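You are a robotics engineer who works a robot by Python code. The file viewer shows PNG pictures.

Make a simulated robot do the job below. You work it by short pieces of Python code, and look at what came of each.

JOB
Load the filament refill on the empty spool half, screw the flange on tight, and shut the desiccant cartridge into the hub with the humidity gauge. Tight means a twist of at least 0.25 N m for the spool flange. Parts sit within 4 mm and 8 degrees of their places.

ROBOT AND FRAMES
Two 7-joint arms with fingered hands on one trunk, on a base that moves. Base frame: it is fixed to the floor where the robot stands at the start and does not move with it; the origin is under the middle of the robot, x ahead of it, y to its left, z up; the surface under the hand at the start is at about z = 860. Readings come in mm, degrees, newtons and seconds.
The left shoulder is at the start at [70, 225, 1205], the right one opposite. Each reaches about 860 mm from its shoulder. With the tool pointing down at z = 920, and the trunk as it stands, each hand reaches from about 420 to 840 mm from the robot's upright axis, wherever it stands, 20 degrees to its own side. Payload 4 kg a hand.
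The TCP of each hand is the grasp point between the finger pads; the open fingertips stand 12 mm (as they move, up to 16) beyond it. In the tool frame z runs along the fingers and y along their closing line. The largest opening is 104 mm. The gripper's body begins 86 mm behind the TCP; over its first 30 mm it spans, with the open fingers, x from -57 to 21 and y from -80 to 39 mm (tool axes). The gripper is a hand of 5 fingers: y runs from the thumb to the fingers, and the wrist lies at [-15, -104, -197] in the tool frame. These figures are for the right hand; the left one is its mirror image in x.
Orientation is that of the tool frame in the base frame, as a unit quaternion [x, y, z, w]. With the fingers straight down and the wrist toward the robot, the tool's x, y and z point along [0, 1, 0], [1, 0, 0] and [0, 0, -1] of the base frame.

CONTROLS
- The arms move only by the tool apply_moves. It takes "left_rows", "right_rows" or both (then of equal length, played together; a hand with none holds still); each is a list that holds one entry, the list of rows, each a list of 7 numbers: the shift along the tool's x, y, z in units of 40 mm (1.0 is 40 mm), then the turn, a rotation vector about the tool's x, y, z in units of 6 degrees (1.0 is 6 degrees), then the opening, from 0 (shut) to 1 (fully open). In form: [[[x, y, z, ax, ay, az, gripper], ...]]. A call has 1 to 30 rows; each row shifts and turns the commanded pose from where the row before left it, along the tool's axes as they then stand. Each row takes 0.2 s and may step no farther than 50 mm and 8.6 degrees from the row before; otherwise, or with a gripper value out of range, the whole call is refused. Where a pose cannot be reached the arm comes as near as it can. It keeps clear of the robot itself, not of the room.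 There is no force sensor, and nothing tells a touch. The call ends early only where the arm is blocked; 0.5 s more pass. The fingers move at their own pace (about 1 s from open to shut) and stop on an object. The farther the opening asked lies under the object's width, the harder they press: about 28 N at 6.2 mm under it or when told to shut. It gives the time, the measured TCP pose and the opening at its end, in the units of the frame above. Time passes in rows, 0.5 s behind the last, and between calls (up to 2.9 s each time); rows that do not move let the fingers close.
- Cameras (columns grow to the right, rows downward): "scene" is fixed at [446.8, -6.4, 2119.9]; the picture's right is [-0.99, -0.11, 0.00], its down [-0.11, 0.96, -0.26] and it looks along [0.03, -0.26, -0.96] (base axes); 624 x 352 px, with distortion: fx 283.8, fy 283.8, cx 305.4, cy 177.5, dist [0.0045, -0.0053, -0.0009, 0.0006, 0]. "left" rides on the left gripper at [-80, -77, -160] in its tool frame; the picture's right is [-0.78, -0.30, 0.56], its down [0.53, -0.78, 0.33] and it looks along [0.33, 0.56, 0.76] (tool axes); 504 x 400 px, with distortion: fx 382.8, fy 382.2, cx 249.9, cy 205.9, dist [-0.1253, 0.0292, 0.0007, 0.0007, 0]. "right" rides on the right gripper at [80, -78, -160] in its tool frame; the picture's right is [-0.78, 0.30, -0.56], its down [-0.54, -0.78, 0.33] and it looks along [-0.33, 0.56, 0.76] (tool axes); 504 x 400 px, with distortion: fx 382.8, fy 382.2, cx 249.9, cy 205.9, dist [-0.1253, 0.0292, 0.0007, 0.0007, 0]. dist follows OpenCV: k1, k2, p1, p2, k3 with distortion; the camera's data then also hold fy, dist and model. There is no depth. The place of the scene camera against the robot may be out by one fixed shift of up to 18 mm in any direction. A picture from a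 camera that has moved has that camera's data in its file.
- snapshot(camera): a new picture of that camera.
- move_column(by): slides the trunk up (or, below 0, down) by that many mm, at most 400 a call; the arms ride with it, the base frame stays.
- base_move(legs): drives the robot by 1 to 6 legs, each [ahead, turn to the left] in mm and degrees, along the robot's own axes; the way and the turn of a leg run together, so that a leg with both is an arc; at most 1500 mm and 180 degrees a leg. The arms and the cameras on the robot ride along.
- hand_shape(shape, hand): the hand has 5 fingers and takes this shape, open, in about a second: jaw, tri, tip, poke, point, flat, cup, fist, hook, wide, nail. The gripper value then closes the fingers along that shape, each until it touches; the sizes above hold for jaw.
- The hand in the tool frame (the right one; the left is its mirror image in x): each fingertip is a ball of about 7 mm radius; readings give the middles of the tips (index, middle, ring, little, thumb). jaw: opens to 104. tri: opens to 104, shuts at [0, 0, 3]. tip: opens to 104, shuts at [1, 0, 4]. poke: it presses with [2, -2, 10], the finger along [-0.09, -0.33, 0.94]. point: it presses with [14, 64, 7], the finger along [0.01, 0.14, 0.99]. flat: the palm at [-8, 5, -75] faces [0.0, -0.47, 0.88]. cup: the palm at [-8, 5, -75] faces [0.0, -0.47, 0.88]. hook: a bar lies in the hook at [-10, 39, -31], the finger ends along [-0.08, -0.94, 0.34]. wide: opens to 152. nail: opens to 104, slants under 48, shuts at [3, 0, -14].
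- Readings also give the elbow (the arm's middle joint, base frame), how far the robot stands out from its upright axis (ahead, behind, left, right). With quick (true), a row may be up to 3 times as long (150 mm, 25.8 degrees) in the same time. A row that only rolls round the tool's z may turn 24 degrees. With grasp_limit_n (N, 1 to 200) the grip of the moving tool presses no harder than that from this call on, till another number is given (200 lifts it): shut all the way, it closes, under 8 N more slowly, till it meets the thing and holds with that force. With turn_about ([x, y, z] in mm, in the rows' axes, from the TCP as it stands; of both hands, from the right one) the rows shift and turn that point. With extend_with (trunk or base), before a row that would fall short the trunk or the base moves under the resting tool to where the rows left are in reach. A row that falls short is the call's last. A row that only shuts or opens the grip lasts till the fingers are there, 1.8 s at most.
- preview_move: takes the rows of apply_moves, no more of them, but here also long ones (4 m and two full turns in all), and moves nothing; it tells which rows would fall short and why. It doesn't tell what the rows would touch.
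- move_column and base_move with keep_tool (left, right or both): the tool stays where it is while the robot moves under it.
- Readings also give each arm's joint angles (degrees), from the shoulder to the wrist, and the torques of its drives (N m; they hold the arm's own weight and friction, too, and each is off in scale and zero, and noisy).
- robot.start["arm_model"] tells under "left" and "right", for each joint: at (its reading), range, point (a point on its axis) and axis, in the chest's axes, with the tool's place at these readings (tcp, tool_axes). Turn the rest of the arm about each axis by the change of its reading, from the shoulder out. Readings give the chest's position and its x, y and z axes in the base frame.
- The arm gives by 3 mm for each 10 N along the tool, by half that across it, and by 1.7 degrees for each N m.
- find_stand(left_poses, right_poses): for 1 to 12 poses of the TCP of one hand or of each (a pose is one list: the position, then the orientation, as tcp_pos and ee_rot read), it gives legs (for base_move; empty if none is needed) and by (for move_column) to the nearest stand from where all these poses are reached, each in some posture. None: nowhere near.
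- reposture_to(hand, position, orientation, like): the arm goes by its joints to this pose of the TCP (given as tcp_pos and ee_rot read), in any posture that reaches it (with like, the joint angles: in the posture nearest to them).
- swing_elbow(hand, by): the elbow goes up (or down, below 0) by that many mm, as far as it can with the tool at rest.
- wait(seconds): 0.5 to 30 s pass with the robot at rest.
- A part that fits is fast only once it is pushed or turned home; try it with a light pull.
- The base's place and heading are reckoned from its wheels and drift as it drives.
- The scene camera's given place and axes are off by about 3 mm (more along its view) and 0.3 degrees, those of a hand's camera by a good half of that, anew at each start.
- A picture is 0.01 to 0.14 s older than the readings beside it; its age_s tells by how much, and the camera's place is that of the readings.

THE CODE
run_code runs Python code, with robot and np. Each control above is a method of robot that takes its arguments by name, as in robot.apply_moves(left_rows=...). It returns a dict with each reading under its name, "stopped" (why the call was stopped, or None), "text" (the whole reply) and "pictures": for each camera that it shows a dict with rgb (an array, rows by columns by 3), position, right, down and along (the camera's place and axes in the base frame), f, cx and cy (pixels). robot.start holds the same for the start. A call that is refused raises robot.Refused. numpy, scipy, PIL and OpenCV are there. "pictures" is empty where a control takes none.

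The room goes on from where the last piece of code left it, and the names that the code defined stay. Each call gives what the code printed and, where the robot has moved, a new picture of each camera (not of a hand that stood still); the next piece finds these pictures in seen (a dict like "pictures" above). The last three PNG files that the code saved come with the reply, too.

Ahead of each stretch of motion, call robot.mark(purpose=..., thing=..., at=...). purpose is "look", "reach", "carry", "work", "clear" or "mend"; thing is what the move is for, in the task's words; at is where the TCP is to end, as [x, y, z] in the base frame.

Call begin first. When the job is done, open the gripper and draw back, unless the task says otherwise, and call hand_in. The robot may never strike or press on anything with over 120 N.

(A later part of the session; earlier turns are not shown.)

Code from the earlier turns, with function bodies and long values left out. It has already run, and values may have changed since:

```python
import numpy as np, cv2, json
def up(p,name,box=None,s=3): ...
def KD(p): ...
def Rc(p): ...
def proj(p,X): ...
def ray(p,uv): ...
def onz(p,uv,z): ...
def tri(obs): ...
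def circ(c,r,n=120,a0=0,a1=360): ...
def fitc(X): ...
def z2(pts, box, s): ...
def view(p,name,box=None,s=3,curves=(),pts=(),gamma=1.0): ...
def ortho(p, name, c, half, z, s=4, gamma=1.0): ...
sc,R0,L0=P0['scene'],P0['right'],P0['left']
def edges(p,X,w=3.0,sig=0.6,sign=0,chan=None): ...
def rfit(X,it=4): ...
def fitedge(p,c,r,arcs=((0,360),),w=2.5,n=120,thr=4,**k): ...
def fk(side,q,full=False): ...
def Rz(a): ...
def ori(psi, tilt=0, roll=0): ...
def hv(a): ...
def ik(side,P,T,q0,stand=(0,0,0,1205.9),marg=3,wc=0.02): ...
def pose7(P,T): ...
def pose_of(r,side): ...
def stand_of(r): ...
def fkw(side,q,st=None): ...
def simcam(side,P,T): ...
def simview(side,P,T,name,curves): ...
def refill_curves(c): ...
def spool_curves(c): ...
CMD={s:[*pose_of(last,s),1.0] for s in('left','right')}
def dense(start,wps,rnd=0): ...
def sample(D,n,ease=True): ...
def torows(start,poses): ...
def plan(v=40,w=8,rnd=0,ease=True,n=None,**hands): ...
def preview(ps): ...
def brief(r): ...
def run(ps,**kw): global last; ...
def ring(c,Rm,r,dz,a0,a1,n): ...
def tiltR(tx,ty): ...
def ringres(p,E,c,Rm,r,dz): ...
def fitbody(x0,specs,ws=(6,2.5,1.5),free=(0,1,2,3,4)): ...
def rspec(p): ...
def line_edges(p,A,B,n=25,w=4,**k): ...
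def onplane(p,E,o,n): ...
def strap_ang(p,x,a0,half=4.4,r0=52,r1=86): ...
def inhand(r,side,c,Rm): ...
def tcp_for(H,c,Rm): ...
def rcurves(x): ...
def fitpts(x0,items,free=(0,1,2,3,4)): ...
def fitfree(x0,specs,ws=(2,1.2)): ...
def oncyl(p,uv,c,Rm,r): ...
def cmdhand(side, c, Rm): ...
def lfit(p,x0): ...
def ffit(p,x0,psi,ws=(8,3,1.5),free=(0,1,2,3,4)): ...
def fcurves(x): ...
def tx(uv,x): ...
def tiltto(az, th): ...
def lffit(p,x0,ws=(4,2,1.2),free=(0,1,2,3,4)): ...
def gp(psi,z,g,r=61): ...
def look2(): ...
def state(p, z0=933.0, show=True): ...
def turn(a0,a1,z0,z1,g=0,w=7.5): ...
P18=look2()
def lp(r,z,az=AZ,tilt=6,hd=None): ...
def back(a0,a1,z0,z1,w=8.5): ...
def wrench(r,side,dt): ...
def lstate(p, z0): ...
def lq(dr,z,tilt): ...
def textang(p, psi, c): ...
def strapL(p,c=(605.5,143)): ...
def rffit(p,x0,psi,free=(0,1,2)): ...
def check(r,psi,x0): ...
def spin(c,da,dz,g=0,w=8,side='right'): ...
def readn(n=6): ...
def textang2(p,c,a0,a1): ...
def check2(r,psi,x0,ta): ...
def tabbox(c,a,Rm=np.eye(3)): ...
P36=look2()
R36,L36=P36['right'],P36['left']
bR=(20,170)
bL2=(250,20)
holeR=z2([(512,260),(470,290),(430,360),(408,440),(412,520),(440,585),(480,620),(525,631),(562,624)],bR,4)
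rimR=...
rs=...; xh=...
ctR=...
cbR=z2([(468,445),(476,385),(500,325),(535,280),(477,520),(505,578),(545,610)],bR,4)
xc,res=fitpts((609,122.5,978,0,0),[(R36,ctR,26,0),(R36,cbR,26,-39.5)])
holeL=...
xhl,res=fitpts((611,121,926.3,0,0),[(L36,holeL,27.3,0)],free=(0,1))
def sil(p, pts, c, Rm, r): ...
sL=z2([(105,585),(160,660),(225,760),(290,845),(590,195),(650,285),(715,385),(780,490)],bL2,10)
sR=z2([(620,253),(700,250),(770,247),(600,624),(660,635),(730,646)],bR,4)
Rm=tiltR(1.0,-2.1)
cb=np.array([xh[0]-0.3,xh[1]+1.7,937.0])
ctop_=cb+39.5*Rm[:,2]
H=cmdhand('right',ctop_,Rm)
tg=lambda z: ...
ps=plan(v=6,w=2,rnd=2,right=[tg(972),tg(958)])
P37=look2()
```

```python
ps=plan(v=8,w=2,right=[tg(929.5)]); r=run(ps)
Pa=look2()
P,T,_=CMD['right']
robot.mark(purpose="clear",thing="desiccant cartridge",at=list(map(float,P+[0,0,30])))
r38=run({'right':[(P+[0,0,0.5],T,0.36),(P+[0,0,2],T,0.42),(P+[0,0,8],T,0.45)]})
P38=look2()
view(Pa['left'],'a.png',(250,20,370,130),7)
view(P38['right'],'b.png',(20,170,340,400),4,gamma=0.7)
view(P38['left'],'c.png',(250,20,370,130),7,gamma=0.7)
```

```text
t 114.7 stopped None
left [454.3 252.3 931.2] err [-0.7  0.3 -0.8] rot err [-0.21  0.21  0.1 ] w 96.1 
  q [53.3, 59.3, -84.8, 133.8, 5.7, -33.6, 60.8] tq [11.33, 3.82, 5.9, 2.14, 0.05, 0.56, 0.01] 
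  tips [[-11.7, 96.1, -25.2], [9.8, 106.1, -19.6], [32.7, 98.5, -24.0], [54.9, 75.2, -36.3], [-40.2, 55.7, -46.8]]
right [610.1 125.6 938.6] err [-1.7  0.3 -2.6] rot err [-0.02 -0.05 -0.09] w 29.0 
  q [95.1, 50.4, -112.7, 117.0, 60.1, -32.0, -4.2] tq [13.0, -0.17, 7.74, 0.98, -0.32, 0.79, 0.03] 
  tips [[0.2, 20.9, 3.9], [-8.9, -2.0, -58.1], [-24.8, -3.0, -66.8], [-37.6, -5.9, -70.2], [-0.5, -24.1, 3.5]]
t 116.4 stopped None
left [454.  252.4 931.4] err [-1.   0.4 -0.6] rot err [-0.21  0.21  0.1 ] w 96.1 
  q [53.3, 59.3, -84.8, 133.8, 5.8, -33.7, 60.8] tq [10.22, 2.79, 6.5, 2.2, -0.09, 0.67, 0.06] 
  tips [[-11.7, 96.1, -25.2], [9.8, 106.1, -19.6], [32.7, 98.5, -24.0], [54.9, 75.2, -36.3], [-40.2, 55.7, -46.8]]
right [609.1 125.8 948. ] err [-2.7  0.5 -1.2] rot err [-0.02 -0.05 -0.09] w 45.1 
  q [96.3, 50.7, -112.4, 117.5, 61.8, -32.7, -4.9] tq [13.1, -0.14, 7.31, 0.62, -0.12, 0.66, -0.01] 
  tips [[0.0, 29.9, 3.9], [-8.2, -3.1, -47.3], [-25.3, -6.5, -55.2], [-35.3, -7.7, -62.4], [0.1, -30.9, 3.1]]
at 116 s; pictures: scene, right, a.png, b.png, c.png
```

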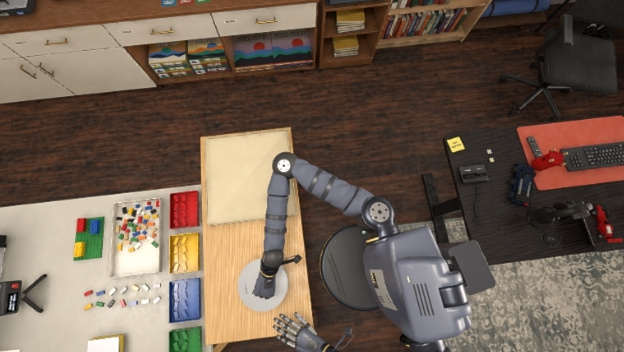

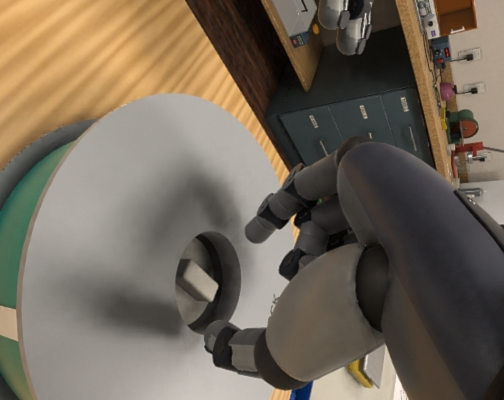

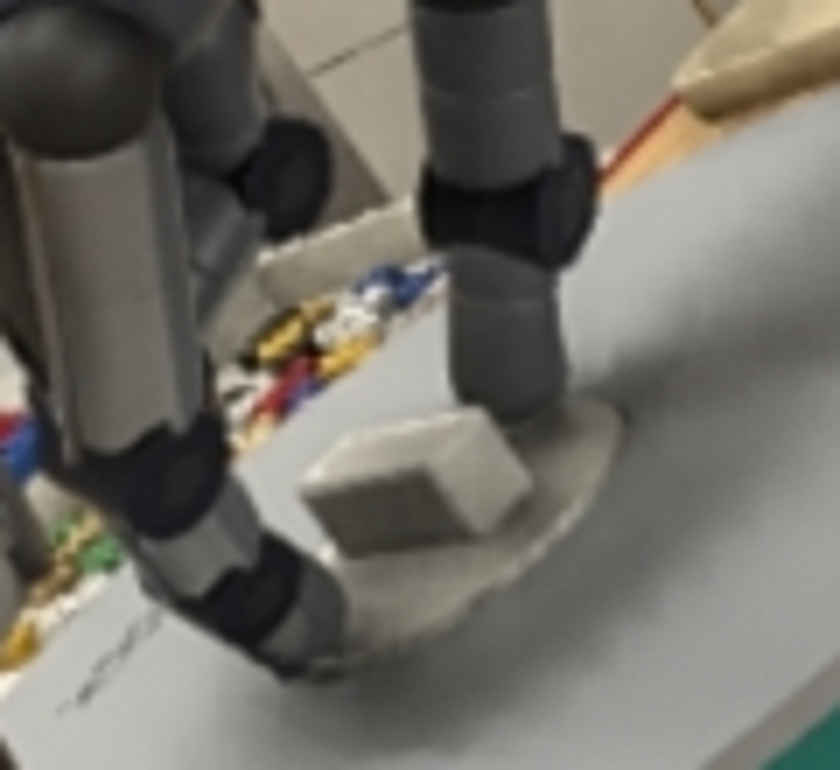

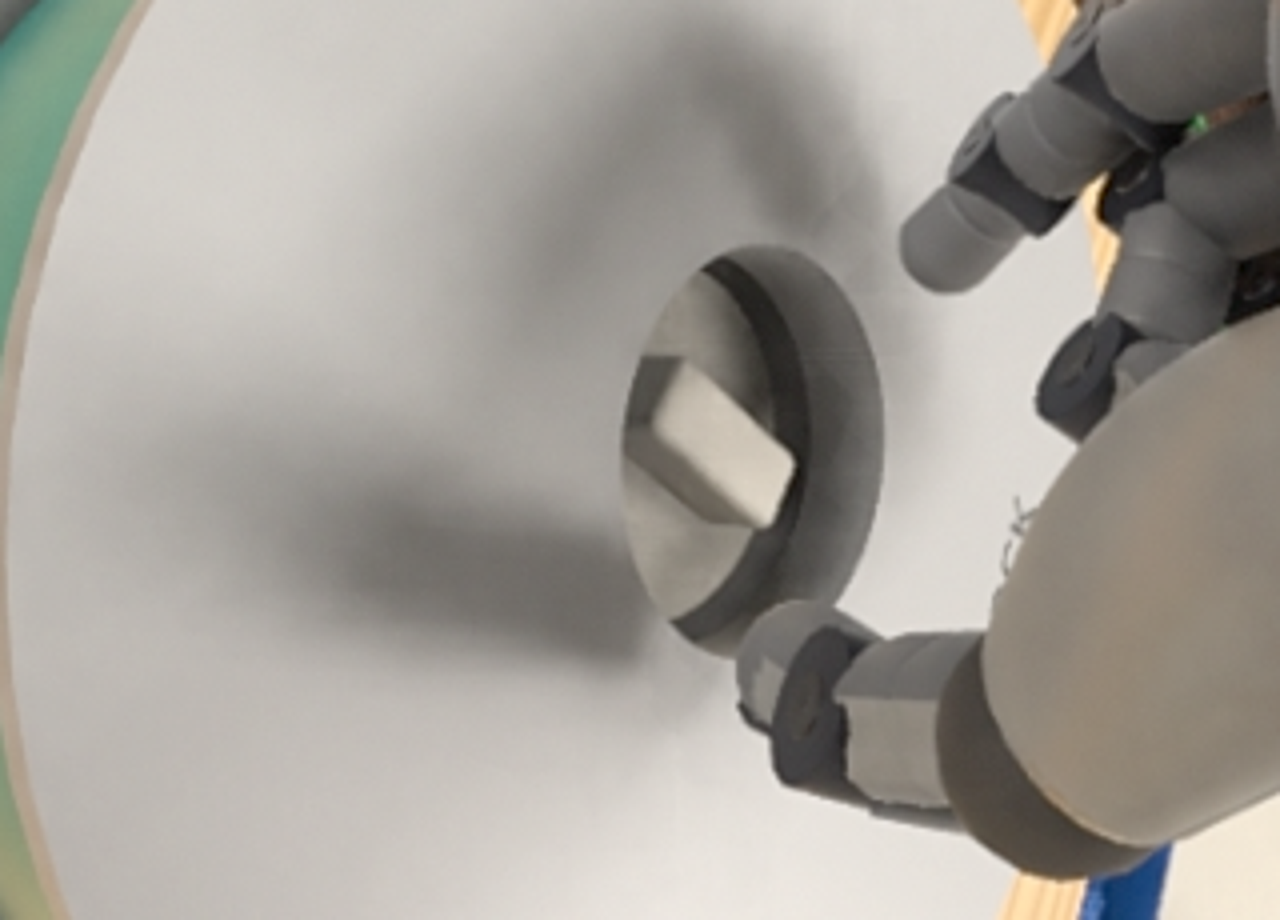

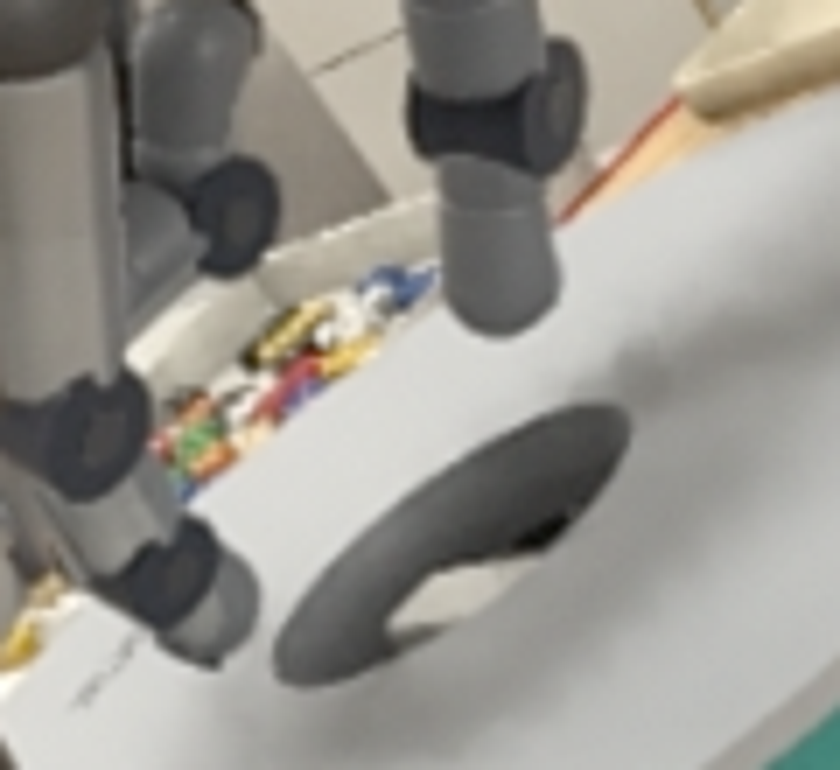

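```python
R38=P38['right']
xh38,rs,_=fitbody(xh,[(R38,100,0,-15,10,dict(thr=2)),(R38,100,0,62,150,dict(thr=2)),(R38,27.3,0,-20,270,dict(thr=2))],ws=(4,2,1.2),free=(0,1,2)); print('hole',np.round(xh38,2),rs)
tb=z2([(686,358),(650,428),(765,530),(797,462)],bR,4)
for z in (913,915,917,919): X=onz(R38,tb,z); print(z,np.round(X.mean(0),1))
cbk=z2([(700,272),(740,315),(765,370),(775,425),(752,540),(715,595),(675,618)],bR,4)
for z in (900,903,906): print(z,fitc(onz(R38,cbk,z)))
R18=P18['right']
view(R18,'a.png',(345,75,409,139),16,gamma=0.6)
dial0=z2([(560,228),(700,255),(820,350),(885,520),(850,690),(740,795),(590,830),(440,790),(310,690),(240,520),(275,370),(400,262)],(30,180),14)
bez0=z2([(545,180),(720,215),(870,330),(945,530),(380,215),(240,330)],(30,180),14)
bot0=z2([(155,590),(190,720),(300,850),(430,915),(560,938),(720,890),(850,785)],(30,180),14)
for z in (880,885,890): print(z,'dial',fitc(onz(R0,dial0,z)),'bezel',fitc(onz(R0,bez0,z)))
for z in (865,870,875): print(z,'bottom',fitc(onz(R0,bot0,z)))
```

```text
hole [610.76 123.77 926.94   0.     0.  ] [(3, 0.56, 0.45), (35, -0.09, 0.53), (116, -0.05, 0.27)]
913 [617.  129.3 913. ]
915 [615.2 127.8 915. ]
917 [613.4 126.2 917. ]
919 [611.6 124.7 919. ]
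900 (array([617.31523769, 129.38727004]), np.float64(26.462668158349445), np.float64(0.30438799663764776))
903 (array([614.85433736, 127.29094342]), np.float64(25.95829710068398), np.float64(0.29858644651115296))
906 (array([612.39343702, 125.1946168 ]), np.float64(25.453926043023348), np.float64(0.29278489638469535))
880 dial (array([ 620.74679845, -247.62222636]), np.float64(25.782979253514398), np.float64(0.3561791657045794)) bezel (array([ 620.75010844, -247.71485637]), np.float64(30.12594332693565), np.float64(0.09481638659082839))
885 dial (array([ 618.86787893, -247.73725545]), np.float64(25.491580301727577), np.float64(0.3521536326383131)) bezel (array([ 618.87115151, -247.82883855]), np.float64(29.785460242322365), np.float64(0.09374477281833907))
890 dial (array([ 616.98895942, -247.85228453]), np.float64(25.200181349949293), np.float64(0.34812809957206947)) bezel (array([ 616.99219459, -247.94282074]), np.float64(29.444977157708387), np.float64(0.09267315904585534))
865 bottom (array([ 620.33846039, -247.74793542]), np.float64(30.473931116518838), np.float64(0.1974952317443955))
870 bottom (array([ 618.52562195, -247.85781807]), np.float64(30.14080987561489), np.float64(0.19533634202270106))
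875 bottom (array([ 616.71278351, -247.96770072]), np.float64(29.807688634747), np.float64(0.19317745230087147))
at 116 s; pictures: a.png
```

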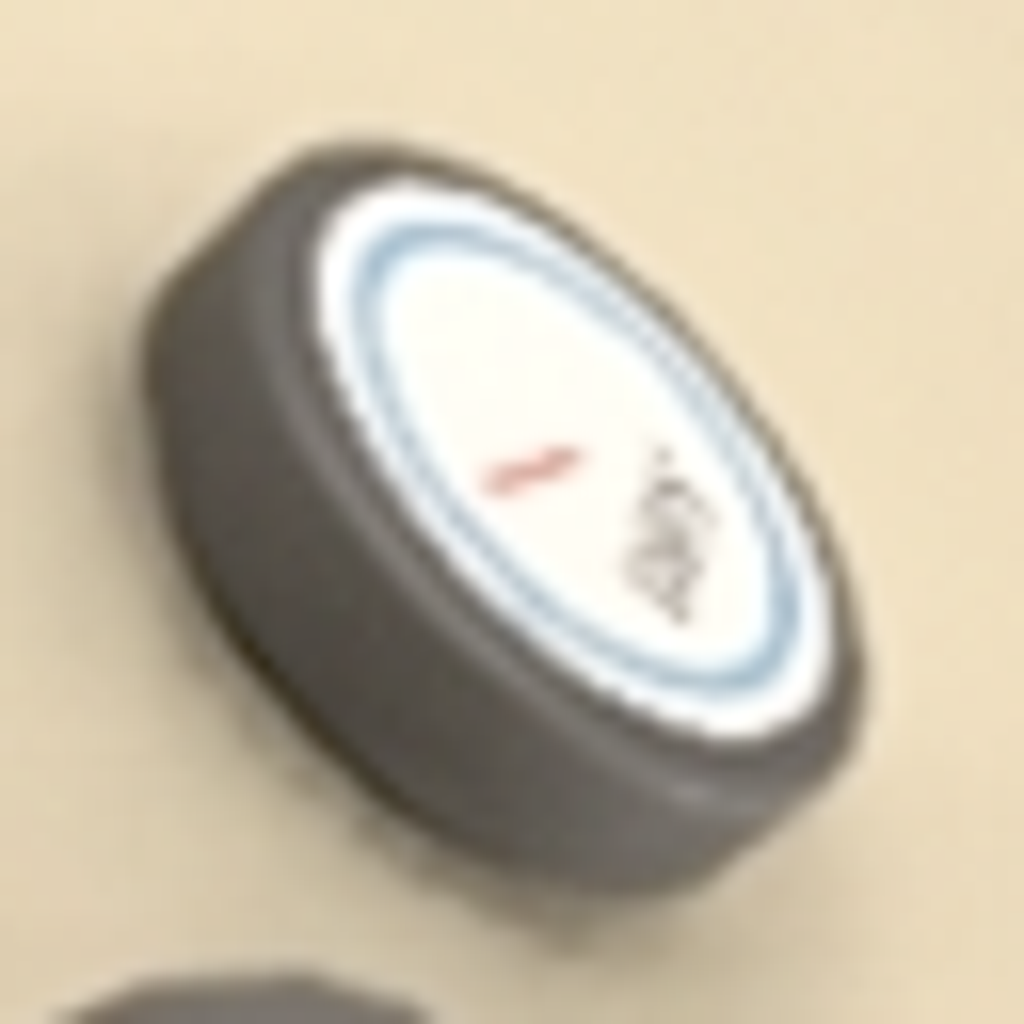

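```python
b18=(345,75)
dial18=z2([(410,180),(340,215),(315,290),(345,410),(440,555),(600,685),(740,740),(815,705),(835,620),(790,490),(690,360),(540,235)],b18,16)
bot18=z2([(143,370),(165,500),(230,640),(340,760),(470,850),(600,892),(690,885)],b18,16)
xg,res=fitpts((618,-246,886,0,0),[(R0,dial0,25.3,0),(R18,dial18,25.3,0)],free=(0,1,2)); print(np.round(xg,2),res)
for z in (882,885,888): print(z,fitc(onz(R18,dial18,z)))
for z in (868,871,874): print(z,fitc(onz(R18,bot18,z)))
GA=np.array([618,-245.5,880.]); Tg=ori(30,0,0)
P,T,_=CMD['right']
ps=plan(v=42,w=8,rnd=20,right=[(P+[0,-10,30],T,0.5),(np.array([612,-100,985.]),ori(60,0,-12),0.7),(GA+[0,0,80],ori(40,0,0),0.8)]); preview(ps)
```

```text
[ 618.55 -247.41  883.41    0.      0.  ] [-0.6 -1.2 -0.9 -0.4 -0.6 -0.6 -0.   0.9  1.   0.4 -0.3 -0.4  0.5  1.1
  0.2 -0.5 -0.8 -0.6 -1.3 -1.3 -1.  -0.5  0.3  0.6]
882 (array([ 616.95953409, -249.34973487]), np.float64(25.949371463044194), np.float64(0.4808136278907378))
885 (array([ 617.39252747, -243.11935111]), np.float64(25.581469221126397), np.float64(0.47399679951799606))
888 (array([ 617.82552084, -236.88896735]), np.float64(25.2135669792023), np.float64(0.467179971145254))
868 (array([ 617.14777062, -246.82011313]), np.float64(29.160983545405927), np.float64(0.5944232929266163))
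871 (array([ 617.55139069, -241.01000524]), np.float64(28.773204508931563), np.float64(0.5865187278605789))
874 (array([ 617.95501076, -235.19989735]), np.float64(28.38542547244099), np.float64(0.5786141627947988))
12 rows: every row is in reach
right fingertips at the last pose, as now bent (base frame): [[639.0, -226.0, 956.0], [618.0, -254.0, 1007.0], [627.0, -269.0, 1015.0], [633.0, -278.0, 1022.0], [592.0, -265.0, 957.0]]
at 116 s; pictures: scene
```

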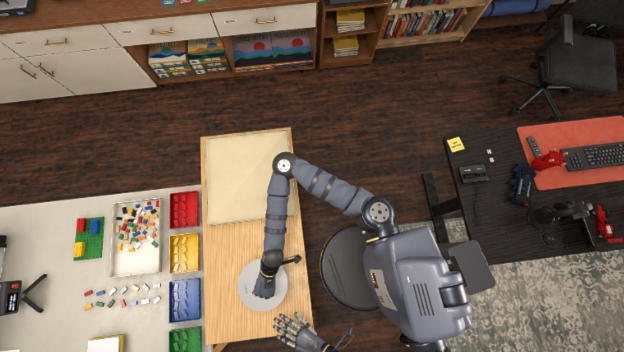

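```python
robot.mark(purpose="reach",thing="humidity gauge",at=[618,-246,881])
r=run(ps)
r39=robot.hand_shape(shape="tri",hand="right"); last=r39; brief(r39); CMD['right'][2]=1.0
R39=robot.snapshot(camera='right')['pictures']['right']
for z in (882,884,886):
    print(z,fitedge(R39,(618,-246.5,z),25.3,w=6,chan=(.33,.33,.33),sign=0,thr=10)[0],fitc(onz(R0,dial0,z)))
view(R39,'a.png',(60,200,260,380),6,curves=[circ((618,-246.5,884),25.3),circ((618,-246.5,869),30)])
```

```text
t 119.4 stopped None
left [454.2 252.3 931.3] err [-0.8  0.3 -0.7] rot err [-0.21  0.21  0.1 ] w 96.1 
  q [52.8, 59.2, -84.8, 133.6, 5.2, -33.4, 60.9] tq [10.56, 3.44, 6.24, 2.36, 0.04, 0.57, 0.03] 
  tips [[-11.7, 96.1, -25.2], [9.8, 106.1, -19.6], [32.7, 98.5, -24.0], [54.9, 75.2, -36.3], [-40.2, 55.7, -46.8]]
right [ 616.3 -245.   960.3] err [-1.7  0.5  0.3] rot err [-0.31  0.15  0.2 ] w 82.7 
  q [106.2, 112.7, -111.7, 121.8, 85.0, -51.0, -6.7] tq [1.54, -3.95, 7.43, 1.41, 0.03, 0.64, 0.01] 
  tips [[0.3, 48.3, 4.3], [-8.2, -3.1, -47.3], [-25.3, -6.5, -55.2], [-35.3, -7.7, -62.4], [-0.2, -49.4, 1.9]]
t 120.3 stopped None
left [454.1 252.2 931.5] err [-0.9  0.2 -0.5] rot err [-0.21  0.21  0.1 ] w 96.1 
  q [52.9, 59.2, -84.8, 133.6, 5.2, -33.5, 60.9] tq [10.36, 3.72, 6.35, 1.76, -0.09, 0.65, 0.02] 
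  tips [[-11.7, 96.1, -25.2], [9.8, 106.1, -19.6], [32.7, 98.5, -24.0], [54.9, 75.2, -36.3], [-40.2, 55.7, -46.8]]
right [ 616.2 -245.   960.4] err [-1.8  0.5  0.4] rot err [-0.36  0.04  0.2 ] w 94.7 
  q [106.2, 112.6, -111.7, 121.8, 84.9, -51.0, -6.6] tq [2.05, -3.7, 7.19, 1.28, 0.15, 0.77, -0.03] 
  tips [[8.5, 58.9, 2.8], [-8.8, 52.9, 4.1], [-25.3, -6.5, -55.2], [-35.3, -7.7, -62.4], [-0.1, -58.9, 2.2]]
882 (array([ 619.04, -245.28]), np.float64(25.22), np.float64(0.05), 116) (array([ 619.99523064, -247.66823799]), np.float64(25.6664196728078), np.float64(0.3545689524780783))
884 (array([ 618.06, -245.17]), np.float64(25.0), np.float64(0.06), 118) (array([ 619.24366284, -247.71424963]), np.float64(25.54986009208694), np.float64(0.35295873925156646))
886 (array([ 617.09, -245.07]), np.float64(24.79), np.float64(0.06), 118) (array([ 618.49209503, -247.76026126]), np.float64(25.433300511384097), np.float64(0.3513485260250541))
at 121 s; pictures: scene, right, a.png
```

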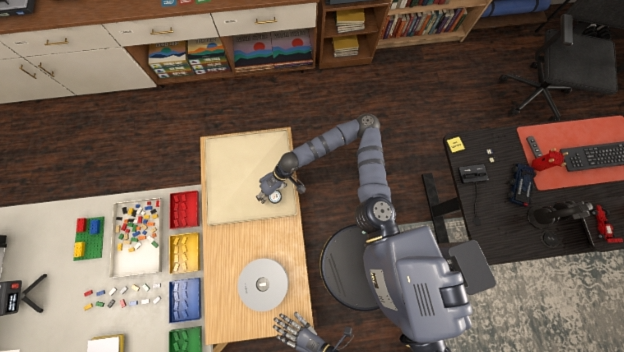

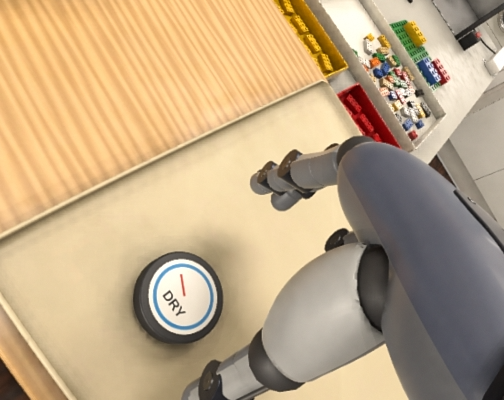

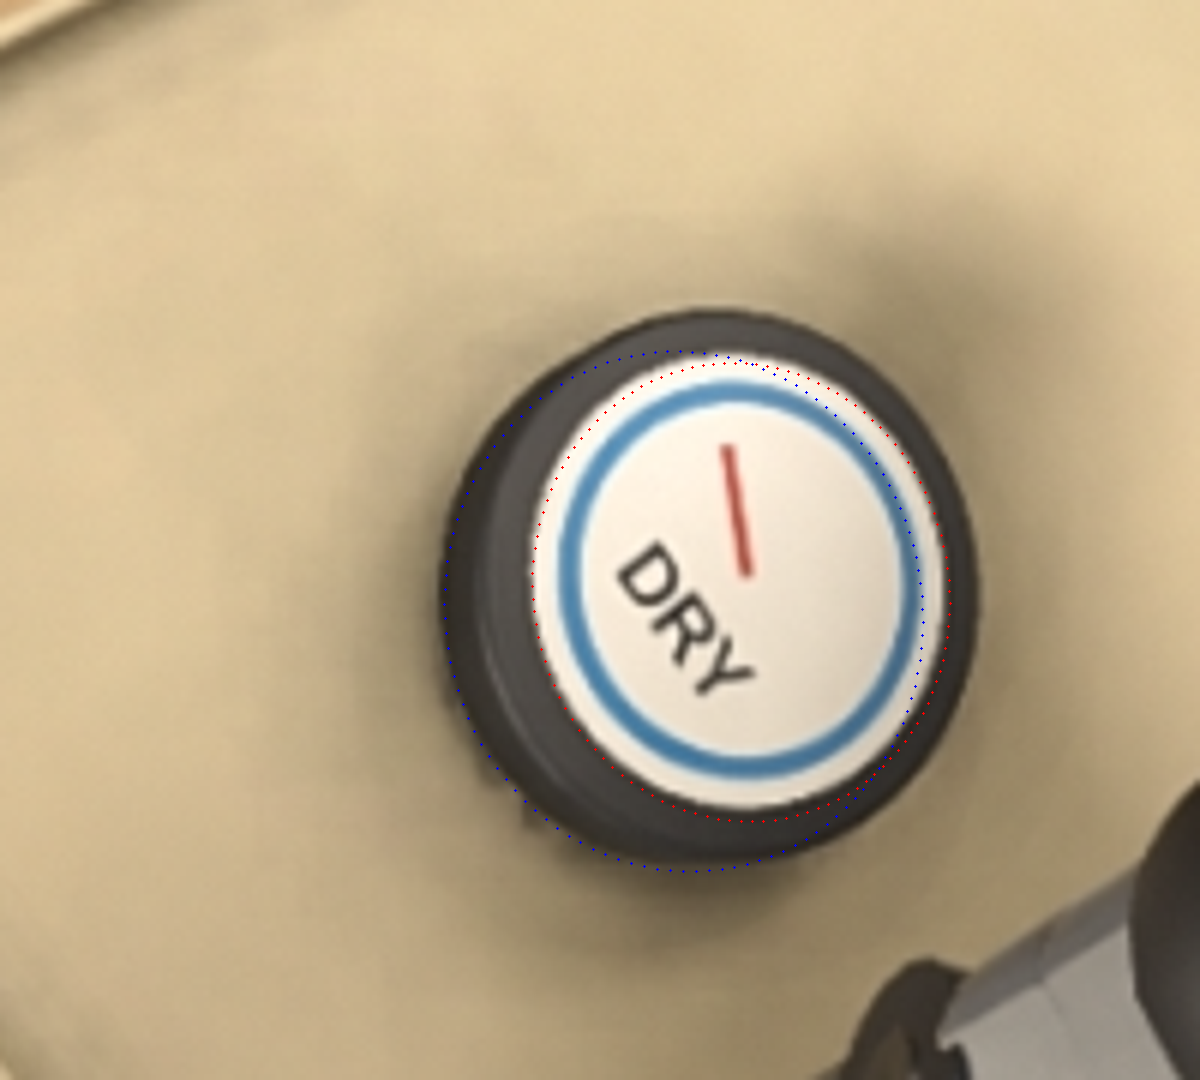

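```python
Tg=ori(40,0,0); Pg=np.array([618.1+1.7,-245.2-0.5,881.0])
ps=plan(v=20,w=5,right=[(Pg+[0,0,30],Tg,0.8),(Pg,Tg,0.78)]); r40=run(ps)
R40=robot.snapshot(camera='right')['pictures']['right']
P,T=pose_of(r40,'right'); tips=P+np.array(r40['right_fingertips'])@T.T; print(np.round(tips,1))
def gfit(p,x0,arc=(0,360),free=(0,1,2),ws=(5,2,1.2)): return fitbody(x0,[(p,25,0,*arc,dict(thr=12,chan=(.33,.33,.33)))],ws=ws,free=free)
x40,rs,_=gfit(R40,(618,-245.2,884,0,0),arc=(-50,200)); print(np.round(x40,2),rs)
view(R40,'a.png',(120,160,360,400),5,curves=[circ(x40[:3],25),circ(x40[:3]-[0,0,14.5],30)],pts=tips[[0,1,4]])
```

```text
t 124.8 stopped None
left [454.1 252.2 931.5] err [-0.9  0.2 -0.5] rot err [-0.21  0.21  0.1 ] w 96.1 
  q [54.3, 59.5, -84.9, 134.5, 7.0, -34.1, 60.5] tq [10.71, 3.69, 5.78, 1.7, -0.15, 0.64, 0.04] 
  tips [[-11.7, 96.1, -25.2], [9.8, 106.1, -19.6], [32.7, 98.5, -24.0], [54.9, 75.2, -36.3], [-40.2, 55.7, -46.8]]
right [ 617.3 -245.2  881.3] err [-2.5  0.5  0.3] rot err [-0.36  0.04  0.2 ] w 87.8 
  q [103.3, 109.0, -123.9, 117.5, 79.3, -36.7, -6.1] tq [2.21, -2.62, 7.01, 2.13, 0.01, 0.72, 0.06] 
  tips [[8.5, 47.5, 6.2], [-8.7, 48.4, 4.6], [-25.3, -6.5, -55.2], [-35.3, -7.7, -62.4], [-0.3, -49.3, 3.2]]
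[[ 648.1 -208.1  874.8]
 [ 659.9 -220.6  876.5]
 [ 628.7 -268.4  936.6]
 [ 634.2 -276.7  943.9]
 [ 579.8 -277.3  878.3]]
[ 618.72 -245.9   884.26    0.      0.  ] [(92, 0.0, 0.11)]
at 125 s; pictures: scene, right, a.png
```

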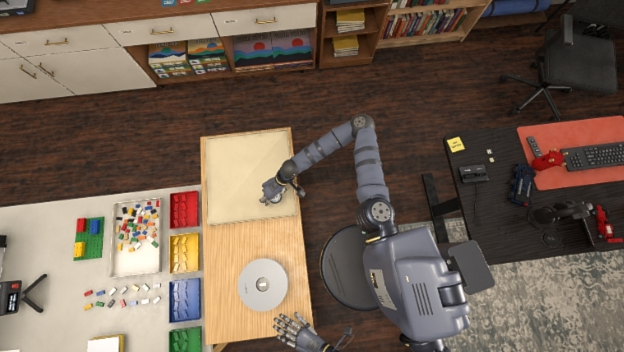

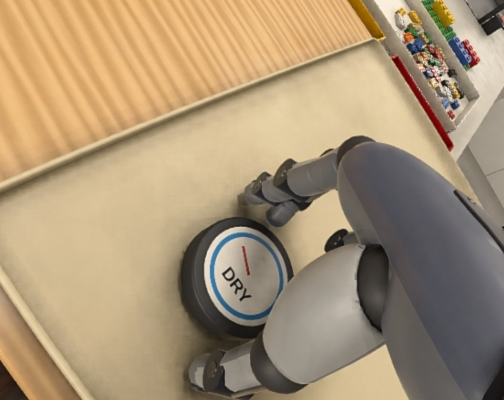

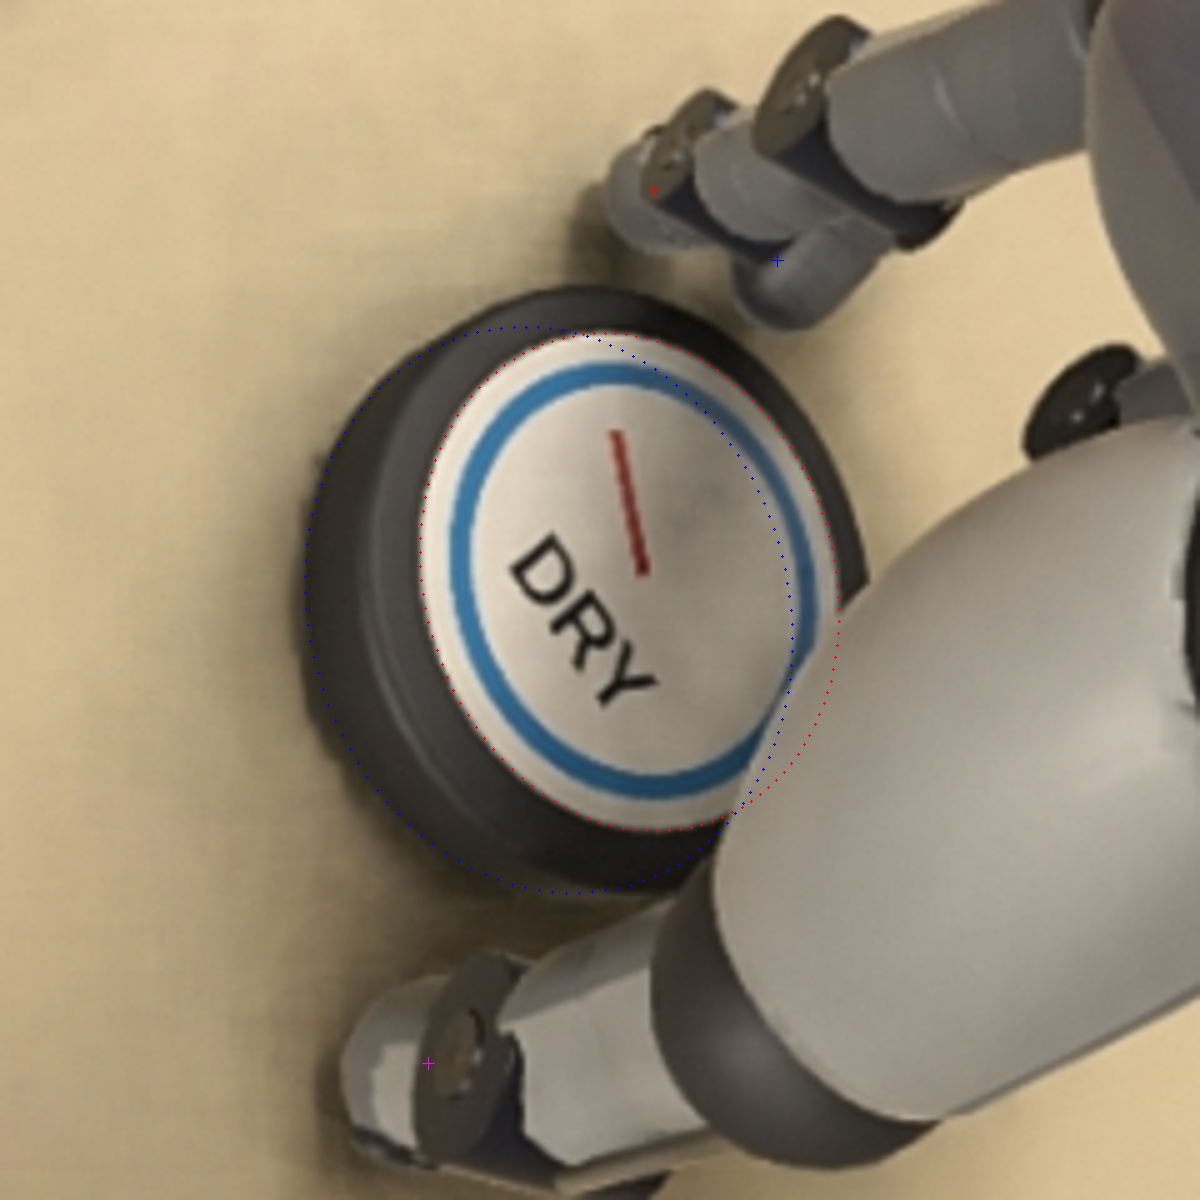

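```python
Pg2=Pg+[1.0,-0.5,0.3]
r41=run({'right':[(Pg2,Tg,0.7),(Pg2,Tg,0.0),(Pg2,Tg,0.0)]},grasp_limit_n=20)
R41=robot.snapshot(camera='right')['pictures']['right']
P,T=pose_of(r41,'right'); tips=P+np.array(r41['right_fingertips'])@T.T; print(np.round(tips,1))
x41,rs,_=gfit(R41,(618.7,-245.9,884.2,0,0),arc=(-30,190),ws=(8,3,1.2)); print(np.round(x41,2),rs)
view(R41,'a.png',(120,160,360,400),4,curves=[circ(x41[:3],25),circ(x41[:3]-[0,0,14.5],30)],pts=tips[[0,1,4]])
H=cmdhand('right',x41[:3],np.eye(3))
c0=x41[:3]; c1=np.array([610.8,123.5,959.]); wps=[]
for s,z in((0,910),(0.15,955),(0.5,975),(0.85,975),(1,968),(1,959)):
    c=c0+(c1-c0)*s; c[2]=z; wps.append((*tcp_for(H,c,Rz(55*min(1,s*1.1))),0))
ps=plan(v=40,w=7,rnd=18,right=wps); preview(ps)
```

```text
t 126.9 stopped None
left [454.  252.3 931.4] err [-1.   0.3 -0.6] rot err [-0.21  0.21  0.1 ] w 96.1 
  q [54.3, 59.5, -84.9, 134.4, 7.0, -34.1, 60.5] tq [10.61, 3.07, 5.94, 1.97, -0.06, 0.69, 0.06] 
  tips [[-11.7, 96.1, -25.2], [9.8, 106.1, -19.6], [32.7, 98.5, -24.0], [54.9, 75.2, -36.3], [-40.2, 55.7, -46.8]]
right [ 618.7 -247.4  881.1] err [-2.1 -1.2 -0.2] rot err [-0.36  0.04  0.2 ] w 57.5 
  q [103.3, 109.0, -123.9, 117.3, 79.6, -36.7, -6.4] tq [2.33, -3.24, 6.98, 1.74, 0.05, 0.68, -0.01] 
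  tips [[7.9, 33.4, 3.9], [-8.7, 36.0, 3.7], [-25.3, -6.5, -55.2], [-35.3, -7.7, -62.4], [0.5, -38.2, 3.1]]
[[ 639.1 -219.8  877. ]
 [ 651.8 -230.8  877.3]
 [ 630.1 -270.6  936.4]
 [ 635.6 -278.9  943.7]
 [ 589.2 -271.7  878.2]]
[ 616.78 -247.52  882.59    0.      0.  ] [(88, 0.0, 0.07)]
13 rows: every row is in reach
right fingertips at the last pose, as now bent (base frame): [[599.0, 161.0, 951.0], [615.0, 164.0, 951.0], [635.0, 123.0, 1011.0], [646.0, 123.0, 1018.0], [613.0, 90.0, 953.0]]
at 127 s; pictures: scene, right, a.png
```

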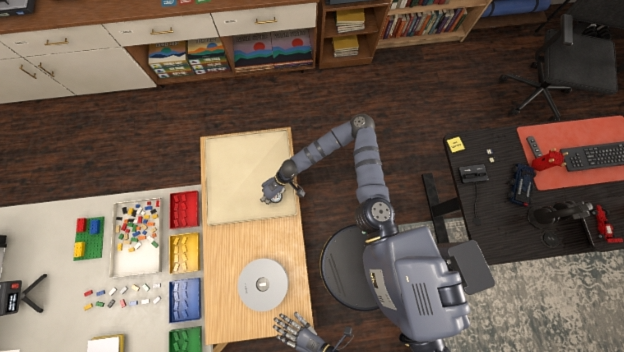

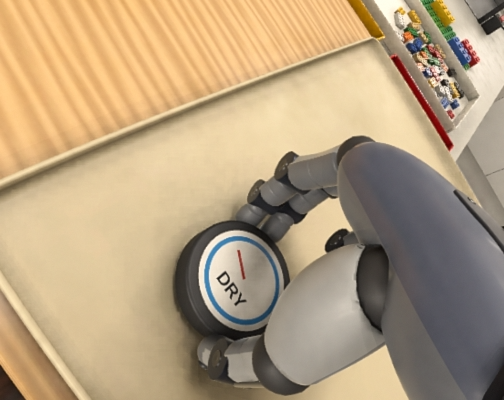

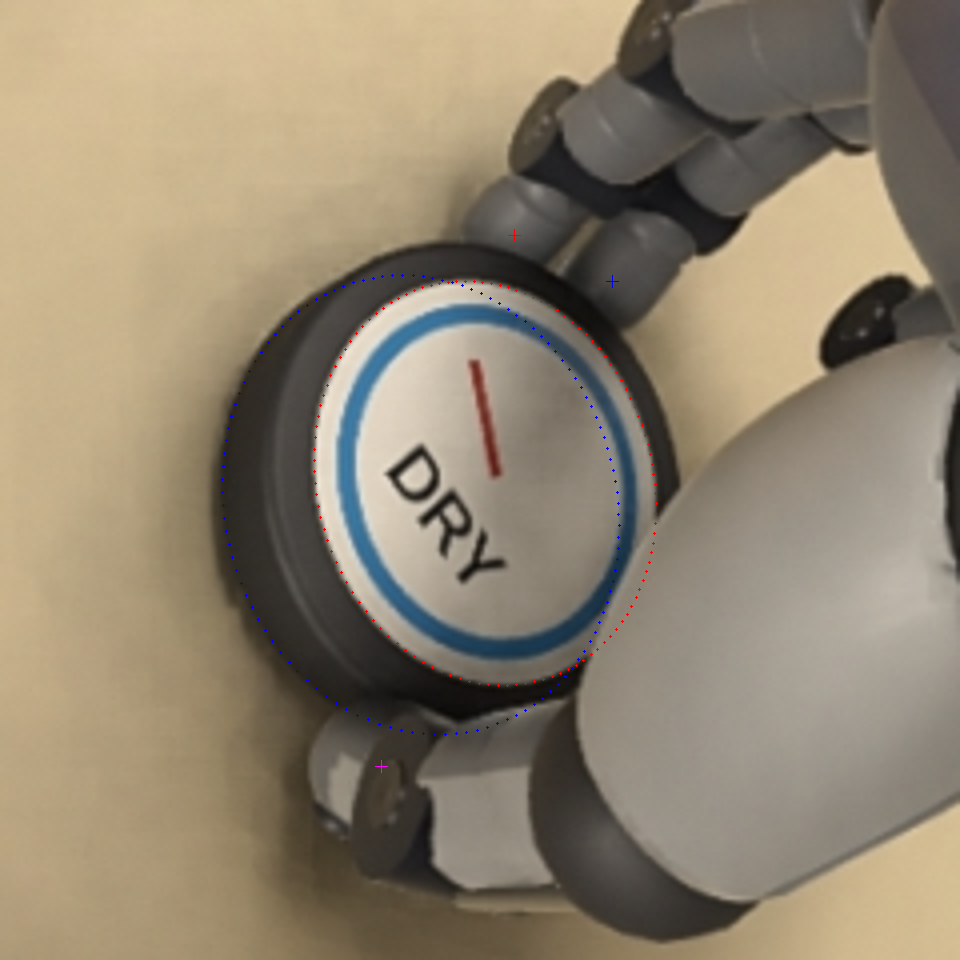

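```python
robot.mark(purpose="carry",thing="humidity gauge",at=[611,124,940])
r=run(ps)
print(CMD['right'])
pp=look2()
print(type(pp))
import inspect
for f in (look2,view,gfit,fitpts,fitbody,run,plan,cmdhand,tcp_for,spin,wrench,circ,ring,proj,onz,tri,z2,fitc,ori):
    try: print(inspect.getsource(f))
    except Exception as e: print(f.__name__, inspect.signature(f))
```

```text
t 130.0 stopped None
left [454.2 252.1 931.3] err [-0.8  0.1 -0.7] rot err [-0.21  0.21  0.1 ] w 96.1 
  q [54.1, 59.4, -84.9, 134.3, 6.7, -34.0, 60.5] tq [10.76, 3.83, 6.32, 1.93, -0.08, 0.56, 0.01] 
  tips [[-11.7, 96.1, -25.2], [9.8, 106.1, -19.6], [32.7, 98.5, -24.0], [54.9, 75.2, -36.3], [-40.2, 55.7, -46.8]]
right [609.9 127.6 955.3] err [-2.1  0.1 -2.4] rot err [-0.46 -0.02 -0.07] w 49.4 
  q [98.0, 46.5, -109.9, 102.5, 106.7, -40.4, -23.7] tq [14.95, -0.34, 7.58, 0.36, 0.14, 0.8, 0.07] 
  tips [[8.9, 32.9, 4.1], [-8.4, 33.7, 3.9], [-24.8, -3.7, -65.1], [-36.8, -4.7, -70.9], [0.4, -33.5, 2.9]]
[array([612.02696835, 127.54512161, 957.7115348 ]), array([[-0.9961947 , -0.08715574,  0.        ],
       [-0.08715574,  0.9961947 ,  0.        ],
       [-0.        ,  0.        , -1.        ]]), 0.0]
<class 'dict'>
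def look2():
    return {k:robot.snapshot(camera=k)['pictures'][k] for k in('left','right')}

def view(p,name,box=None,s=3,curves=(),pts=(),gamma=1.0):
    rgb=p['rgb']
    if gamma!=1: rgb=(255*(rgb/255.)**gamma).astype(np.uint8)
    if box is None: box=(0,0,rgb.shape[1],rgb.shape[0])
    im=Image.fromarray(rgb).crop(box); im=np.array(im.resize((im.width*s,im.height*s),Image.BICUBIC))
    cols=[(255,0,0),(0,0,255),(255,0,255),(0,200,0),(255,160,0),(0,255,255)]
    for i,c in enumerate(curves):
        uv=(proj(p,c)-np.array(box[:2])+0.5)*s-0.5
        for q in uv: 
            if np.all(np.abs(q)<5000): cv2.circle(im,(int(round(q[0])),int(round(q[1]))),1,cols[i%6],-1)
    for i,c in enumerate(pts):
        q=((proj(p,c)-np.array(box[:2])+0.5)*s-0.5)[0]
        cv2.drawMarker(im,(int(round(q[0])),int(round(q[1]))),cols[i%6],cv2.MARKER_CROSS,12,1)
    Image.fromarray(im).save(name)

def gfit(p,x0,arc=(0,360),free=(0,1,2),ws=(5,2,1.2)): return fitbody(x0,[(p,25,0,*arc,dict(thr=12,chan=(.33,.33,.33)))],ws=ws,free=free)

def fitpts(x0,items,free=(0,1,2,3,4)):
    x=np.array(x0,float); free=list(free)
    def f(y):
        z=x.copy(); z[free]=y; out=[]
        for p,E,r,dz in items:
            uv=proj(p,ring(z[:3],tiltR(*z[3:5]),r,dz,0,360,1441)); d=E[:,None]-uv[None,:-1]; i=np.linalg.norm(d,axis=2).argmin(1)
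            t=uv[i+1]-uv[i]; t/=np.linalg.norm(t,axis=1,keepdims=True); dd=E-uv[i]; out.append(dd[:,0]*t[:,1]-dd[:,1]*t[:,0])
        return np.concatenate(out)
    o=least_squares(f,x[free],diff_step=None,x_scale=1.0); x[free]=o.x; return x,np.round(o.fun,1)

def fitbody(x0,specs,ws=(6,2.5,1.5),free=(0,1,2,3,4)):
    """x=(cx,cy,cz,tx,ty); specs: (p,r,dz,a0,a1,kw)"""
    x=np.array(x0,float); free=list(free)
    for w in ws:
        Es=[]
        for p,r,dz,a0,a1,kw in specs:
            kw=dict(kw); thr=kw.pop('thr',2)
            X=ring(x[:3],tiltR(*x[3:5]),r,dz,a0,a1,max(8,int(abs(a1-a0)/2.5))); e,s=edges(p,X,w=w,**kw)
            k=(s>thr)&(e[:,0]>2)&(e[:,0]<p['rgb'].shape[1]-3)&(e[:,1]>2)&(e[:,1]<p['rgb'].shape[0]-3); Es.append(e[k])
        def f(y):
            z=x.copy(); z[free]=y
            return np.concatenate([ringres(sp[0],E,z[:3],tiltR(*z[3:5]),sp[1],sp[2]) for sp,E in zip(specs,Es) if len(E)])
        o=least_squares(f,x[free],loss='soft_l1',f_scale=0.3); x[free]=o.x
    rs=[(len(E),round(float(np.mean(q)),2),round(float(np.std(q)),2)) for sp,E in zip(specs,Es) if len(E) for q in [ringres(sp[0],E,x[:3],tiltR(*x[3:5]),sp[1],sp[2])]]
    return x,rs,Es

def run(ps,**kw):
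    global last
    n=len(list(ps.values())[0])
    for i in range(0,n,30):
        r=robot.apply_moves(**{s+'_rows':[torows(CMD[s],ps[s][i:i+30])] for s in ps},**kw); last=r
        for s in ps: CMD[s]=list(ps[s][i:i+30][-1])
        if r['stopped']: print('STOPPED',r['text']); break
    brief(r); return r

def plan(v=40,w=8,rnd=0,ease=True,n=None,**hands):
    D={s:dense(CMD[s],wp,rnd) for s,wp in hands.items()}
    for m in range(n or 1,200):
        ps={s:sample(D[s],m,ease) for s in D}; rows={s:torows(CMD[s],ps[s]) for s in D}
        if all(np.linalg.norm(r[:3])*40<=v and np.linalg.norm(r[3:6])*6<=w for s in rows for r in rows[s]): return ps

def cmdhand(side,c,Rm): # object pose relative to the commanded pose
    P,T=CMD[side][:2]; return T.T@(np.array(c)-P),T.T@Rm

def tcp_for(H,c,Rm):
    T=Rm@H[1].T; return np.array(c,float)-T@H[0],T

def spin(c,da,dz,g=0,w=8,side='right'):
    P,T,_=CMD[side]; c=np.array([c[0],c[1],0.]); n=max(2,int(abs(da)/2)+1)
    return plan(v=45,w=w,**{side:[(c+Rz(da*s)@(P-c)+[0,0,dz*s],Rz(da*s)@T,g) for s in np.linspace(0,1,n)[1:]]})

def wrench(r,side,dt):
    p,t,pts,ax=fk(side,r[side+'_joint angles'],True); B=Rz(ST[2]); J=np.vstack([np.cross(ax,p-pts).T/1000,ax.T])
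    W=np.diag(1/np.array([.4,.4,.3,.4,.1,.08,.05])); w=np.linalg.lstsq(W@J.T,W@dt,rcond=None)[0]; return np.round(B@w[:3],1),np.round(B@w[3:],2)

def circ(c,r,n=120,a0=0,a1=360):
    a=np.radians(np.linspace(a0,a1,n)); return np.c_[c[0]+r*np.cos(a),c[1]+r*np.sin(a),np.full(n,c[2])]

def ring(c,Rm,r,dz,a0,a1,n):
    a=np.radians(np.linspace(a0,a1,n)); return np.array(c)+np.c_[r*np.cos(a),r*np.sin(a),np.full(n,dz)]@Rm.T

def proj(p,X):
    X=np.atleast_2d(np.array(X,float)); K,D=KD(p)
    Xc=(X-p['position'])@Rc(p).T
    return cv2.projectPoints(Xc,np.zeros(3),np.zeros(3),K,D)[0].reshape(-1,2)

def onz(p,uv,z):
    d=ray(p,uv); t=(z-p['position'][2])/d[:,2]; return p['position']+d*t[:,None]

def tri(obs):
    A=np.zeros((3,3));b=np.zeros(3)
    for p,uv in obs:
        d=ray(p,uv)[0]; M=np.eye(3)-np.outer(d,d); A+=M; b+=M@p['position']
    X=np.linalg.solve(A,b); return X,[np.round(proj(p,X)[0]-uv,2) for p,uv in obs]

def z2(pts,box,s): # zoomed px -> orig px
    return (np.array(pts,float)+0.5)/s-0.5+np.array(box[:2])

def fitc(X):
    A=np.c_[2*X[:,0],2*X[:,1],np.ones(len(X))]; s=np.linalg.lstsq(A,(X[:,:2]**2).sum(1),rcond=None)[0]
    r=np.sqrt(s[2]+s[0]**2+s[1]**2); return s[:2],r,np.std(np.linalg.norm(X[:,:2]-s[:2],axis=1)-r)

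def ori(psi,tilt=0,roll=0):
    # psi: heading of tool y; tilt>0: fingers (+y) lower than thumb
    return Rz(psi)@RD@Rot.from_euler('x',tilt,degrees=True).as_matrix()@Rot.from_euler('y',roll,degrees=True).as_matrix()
at 130 s; pictures: scene, right
```

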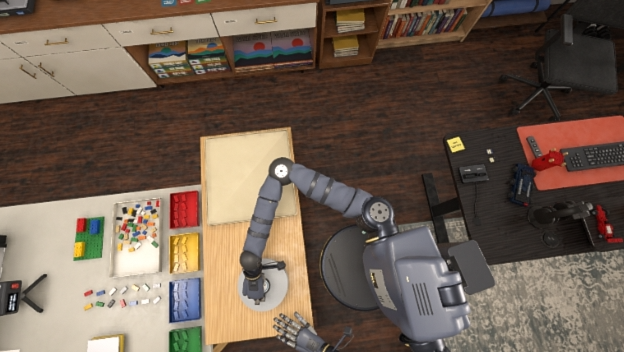

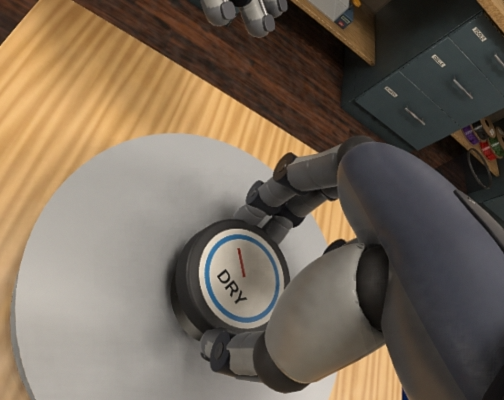

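```python
pl,pr=pp['left'],pp['right']
view(pl,'a.png',None,2)
view(pl,'b.png',(230,0,400,130),6,gamma=0.7)
view(pr,'c.png',(150,180,330,390),5,gamma=0.7)
print(pl['position'],pr['position'])
```

```text
[ 291.8  231.1 1038. ] [ 535.4   44.1 1115.5]
at 130 s; pictures: a.png, b.png, c.png
```

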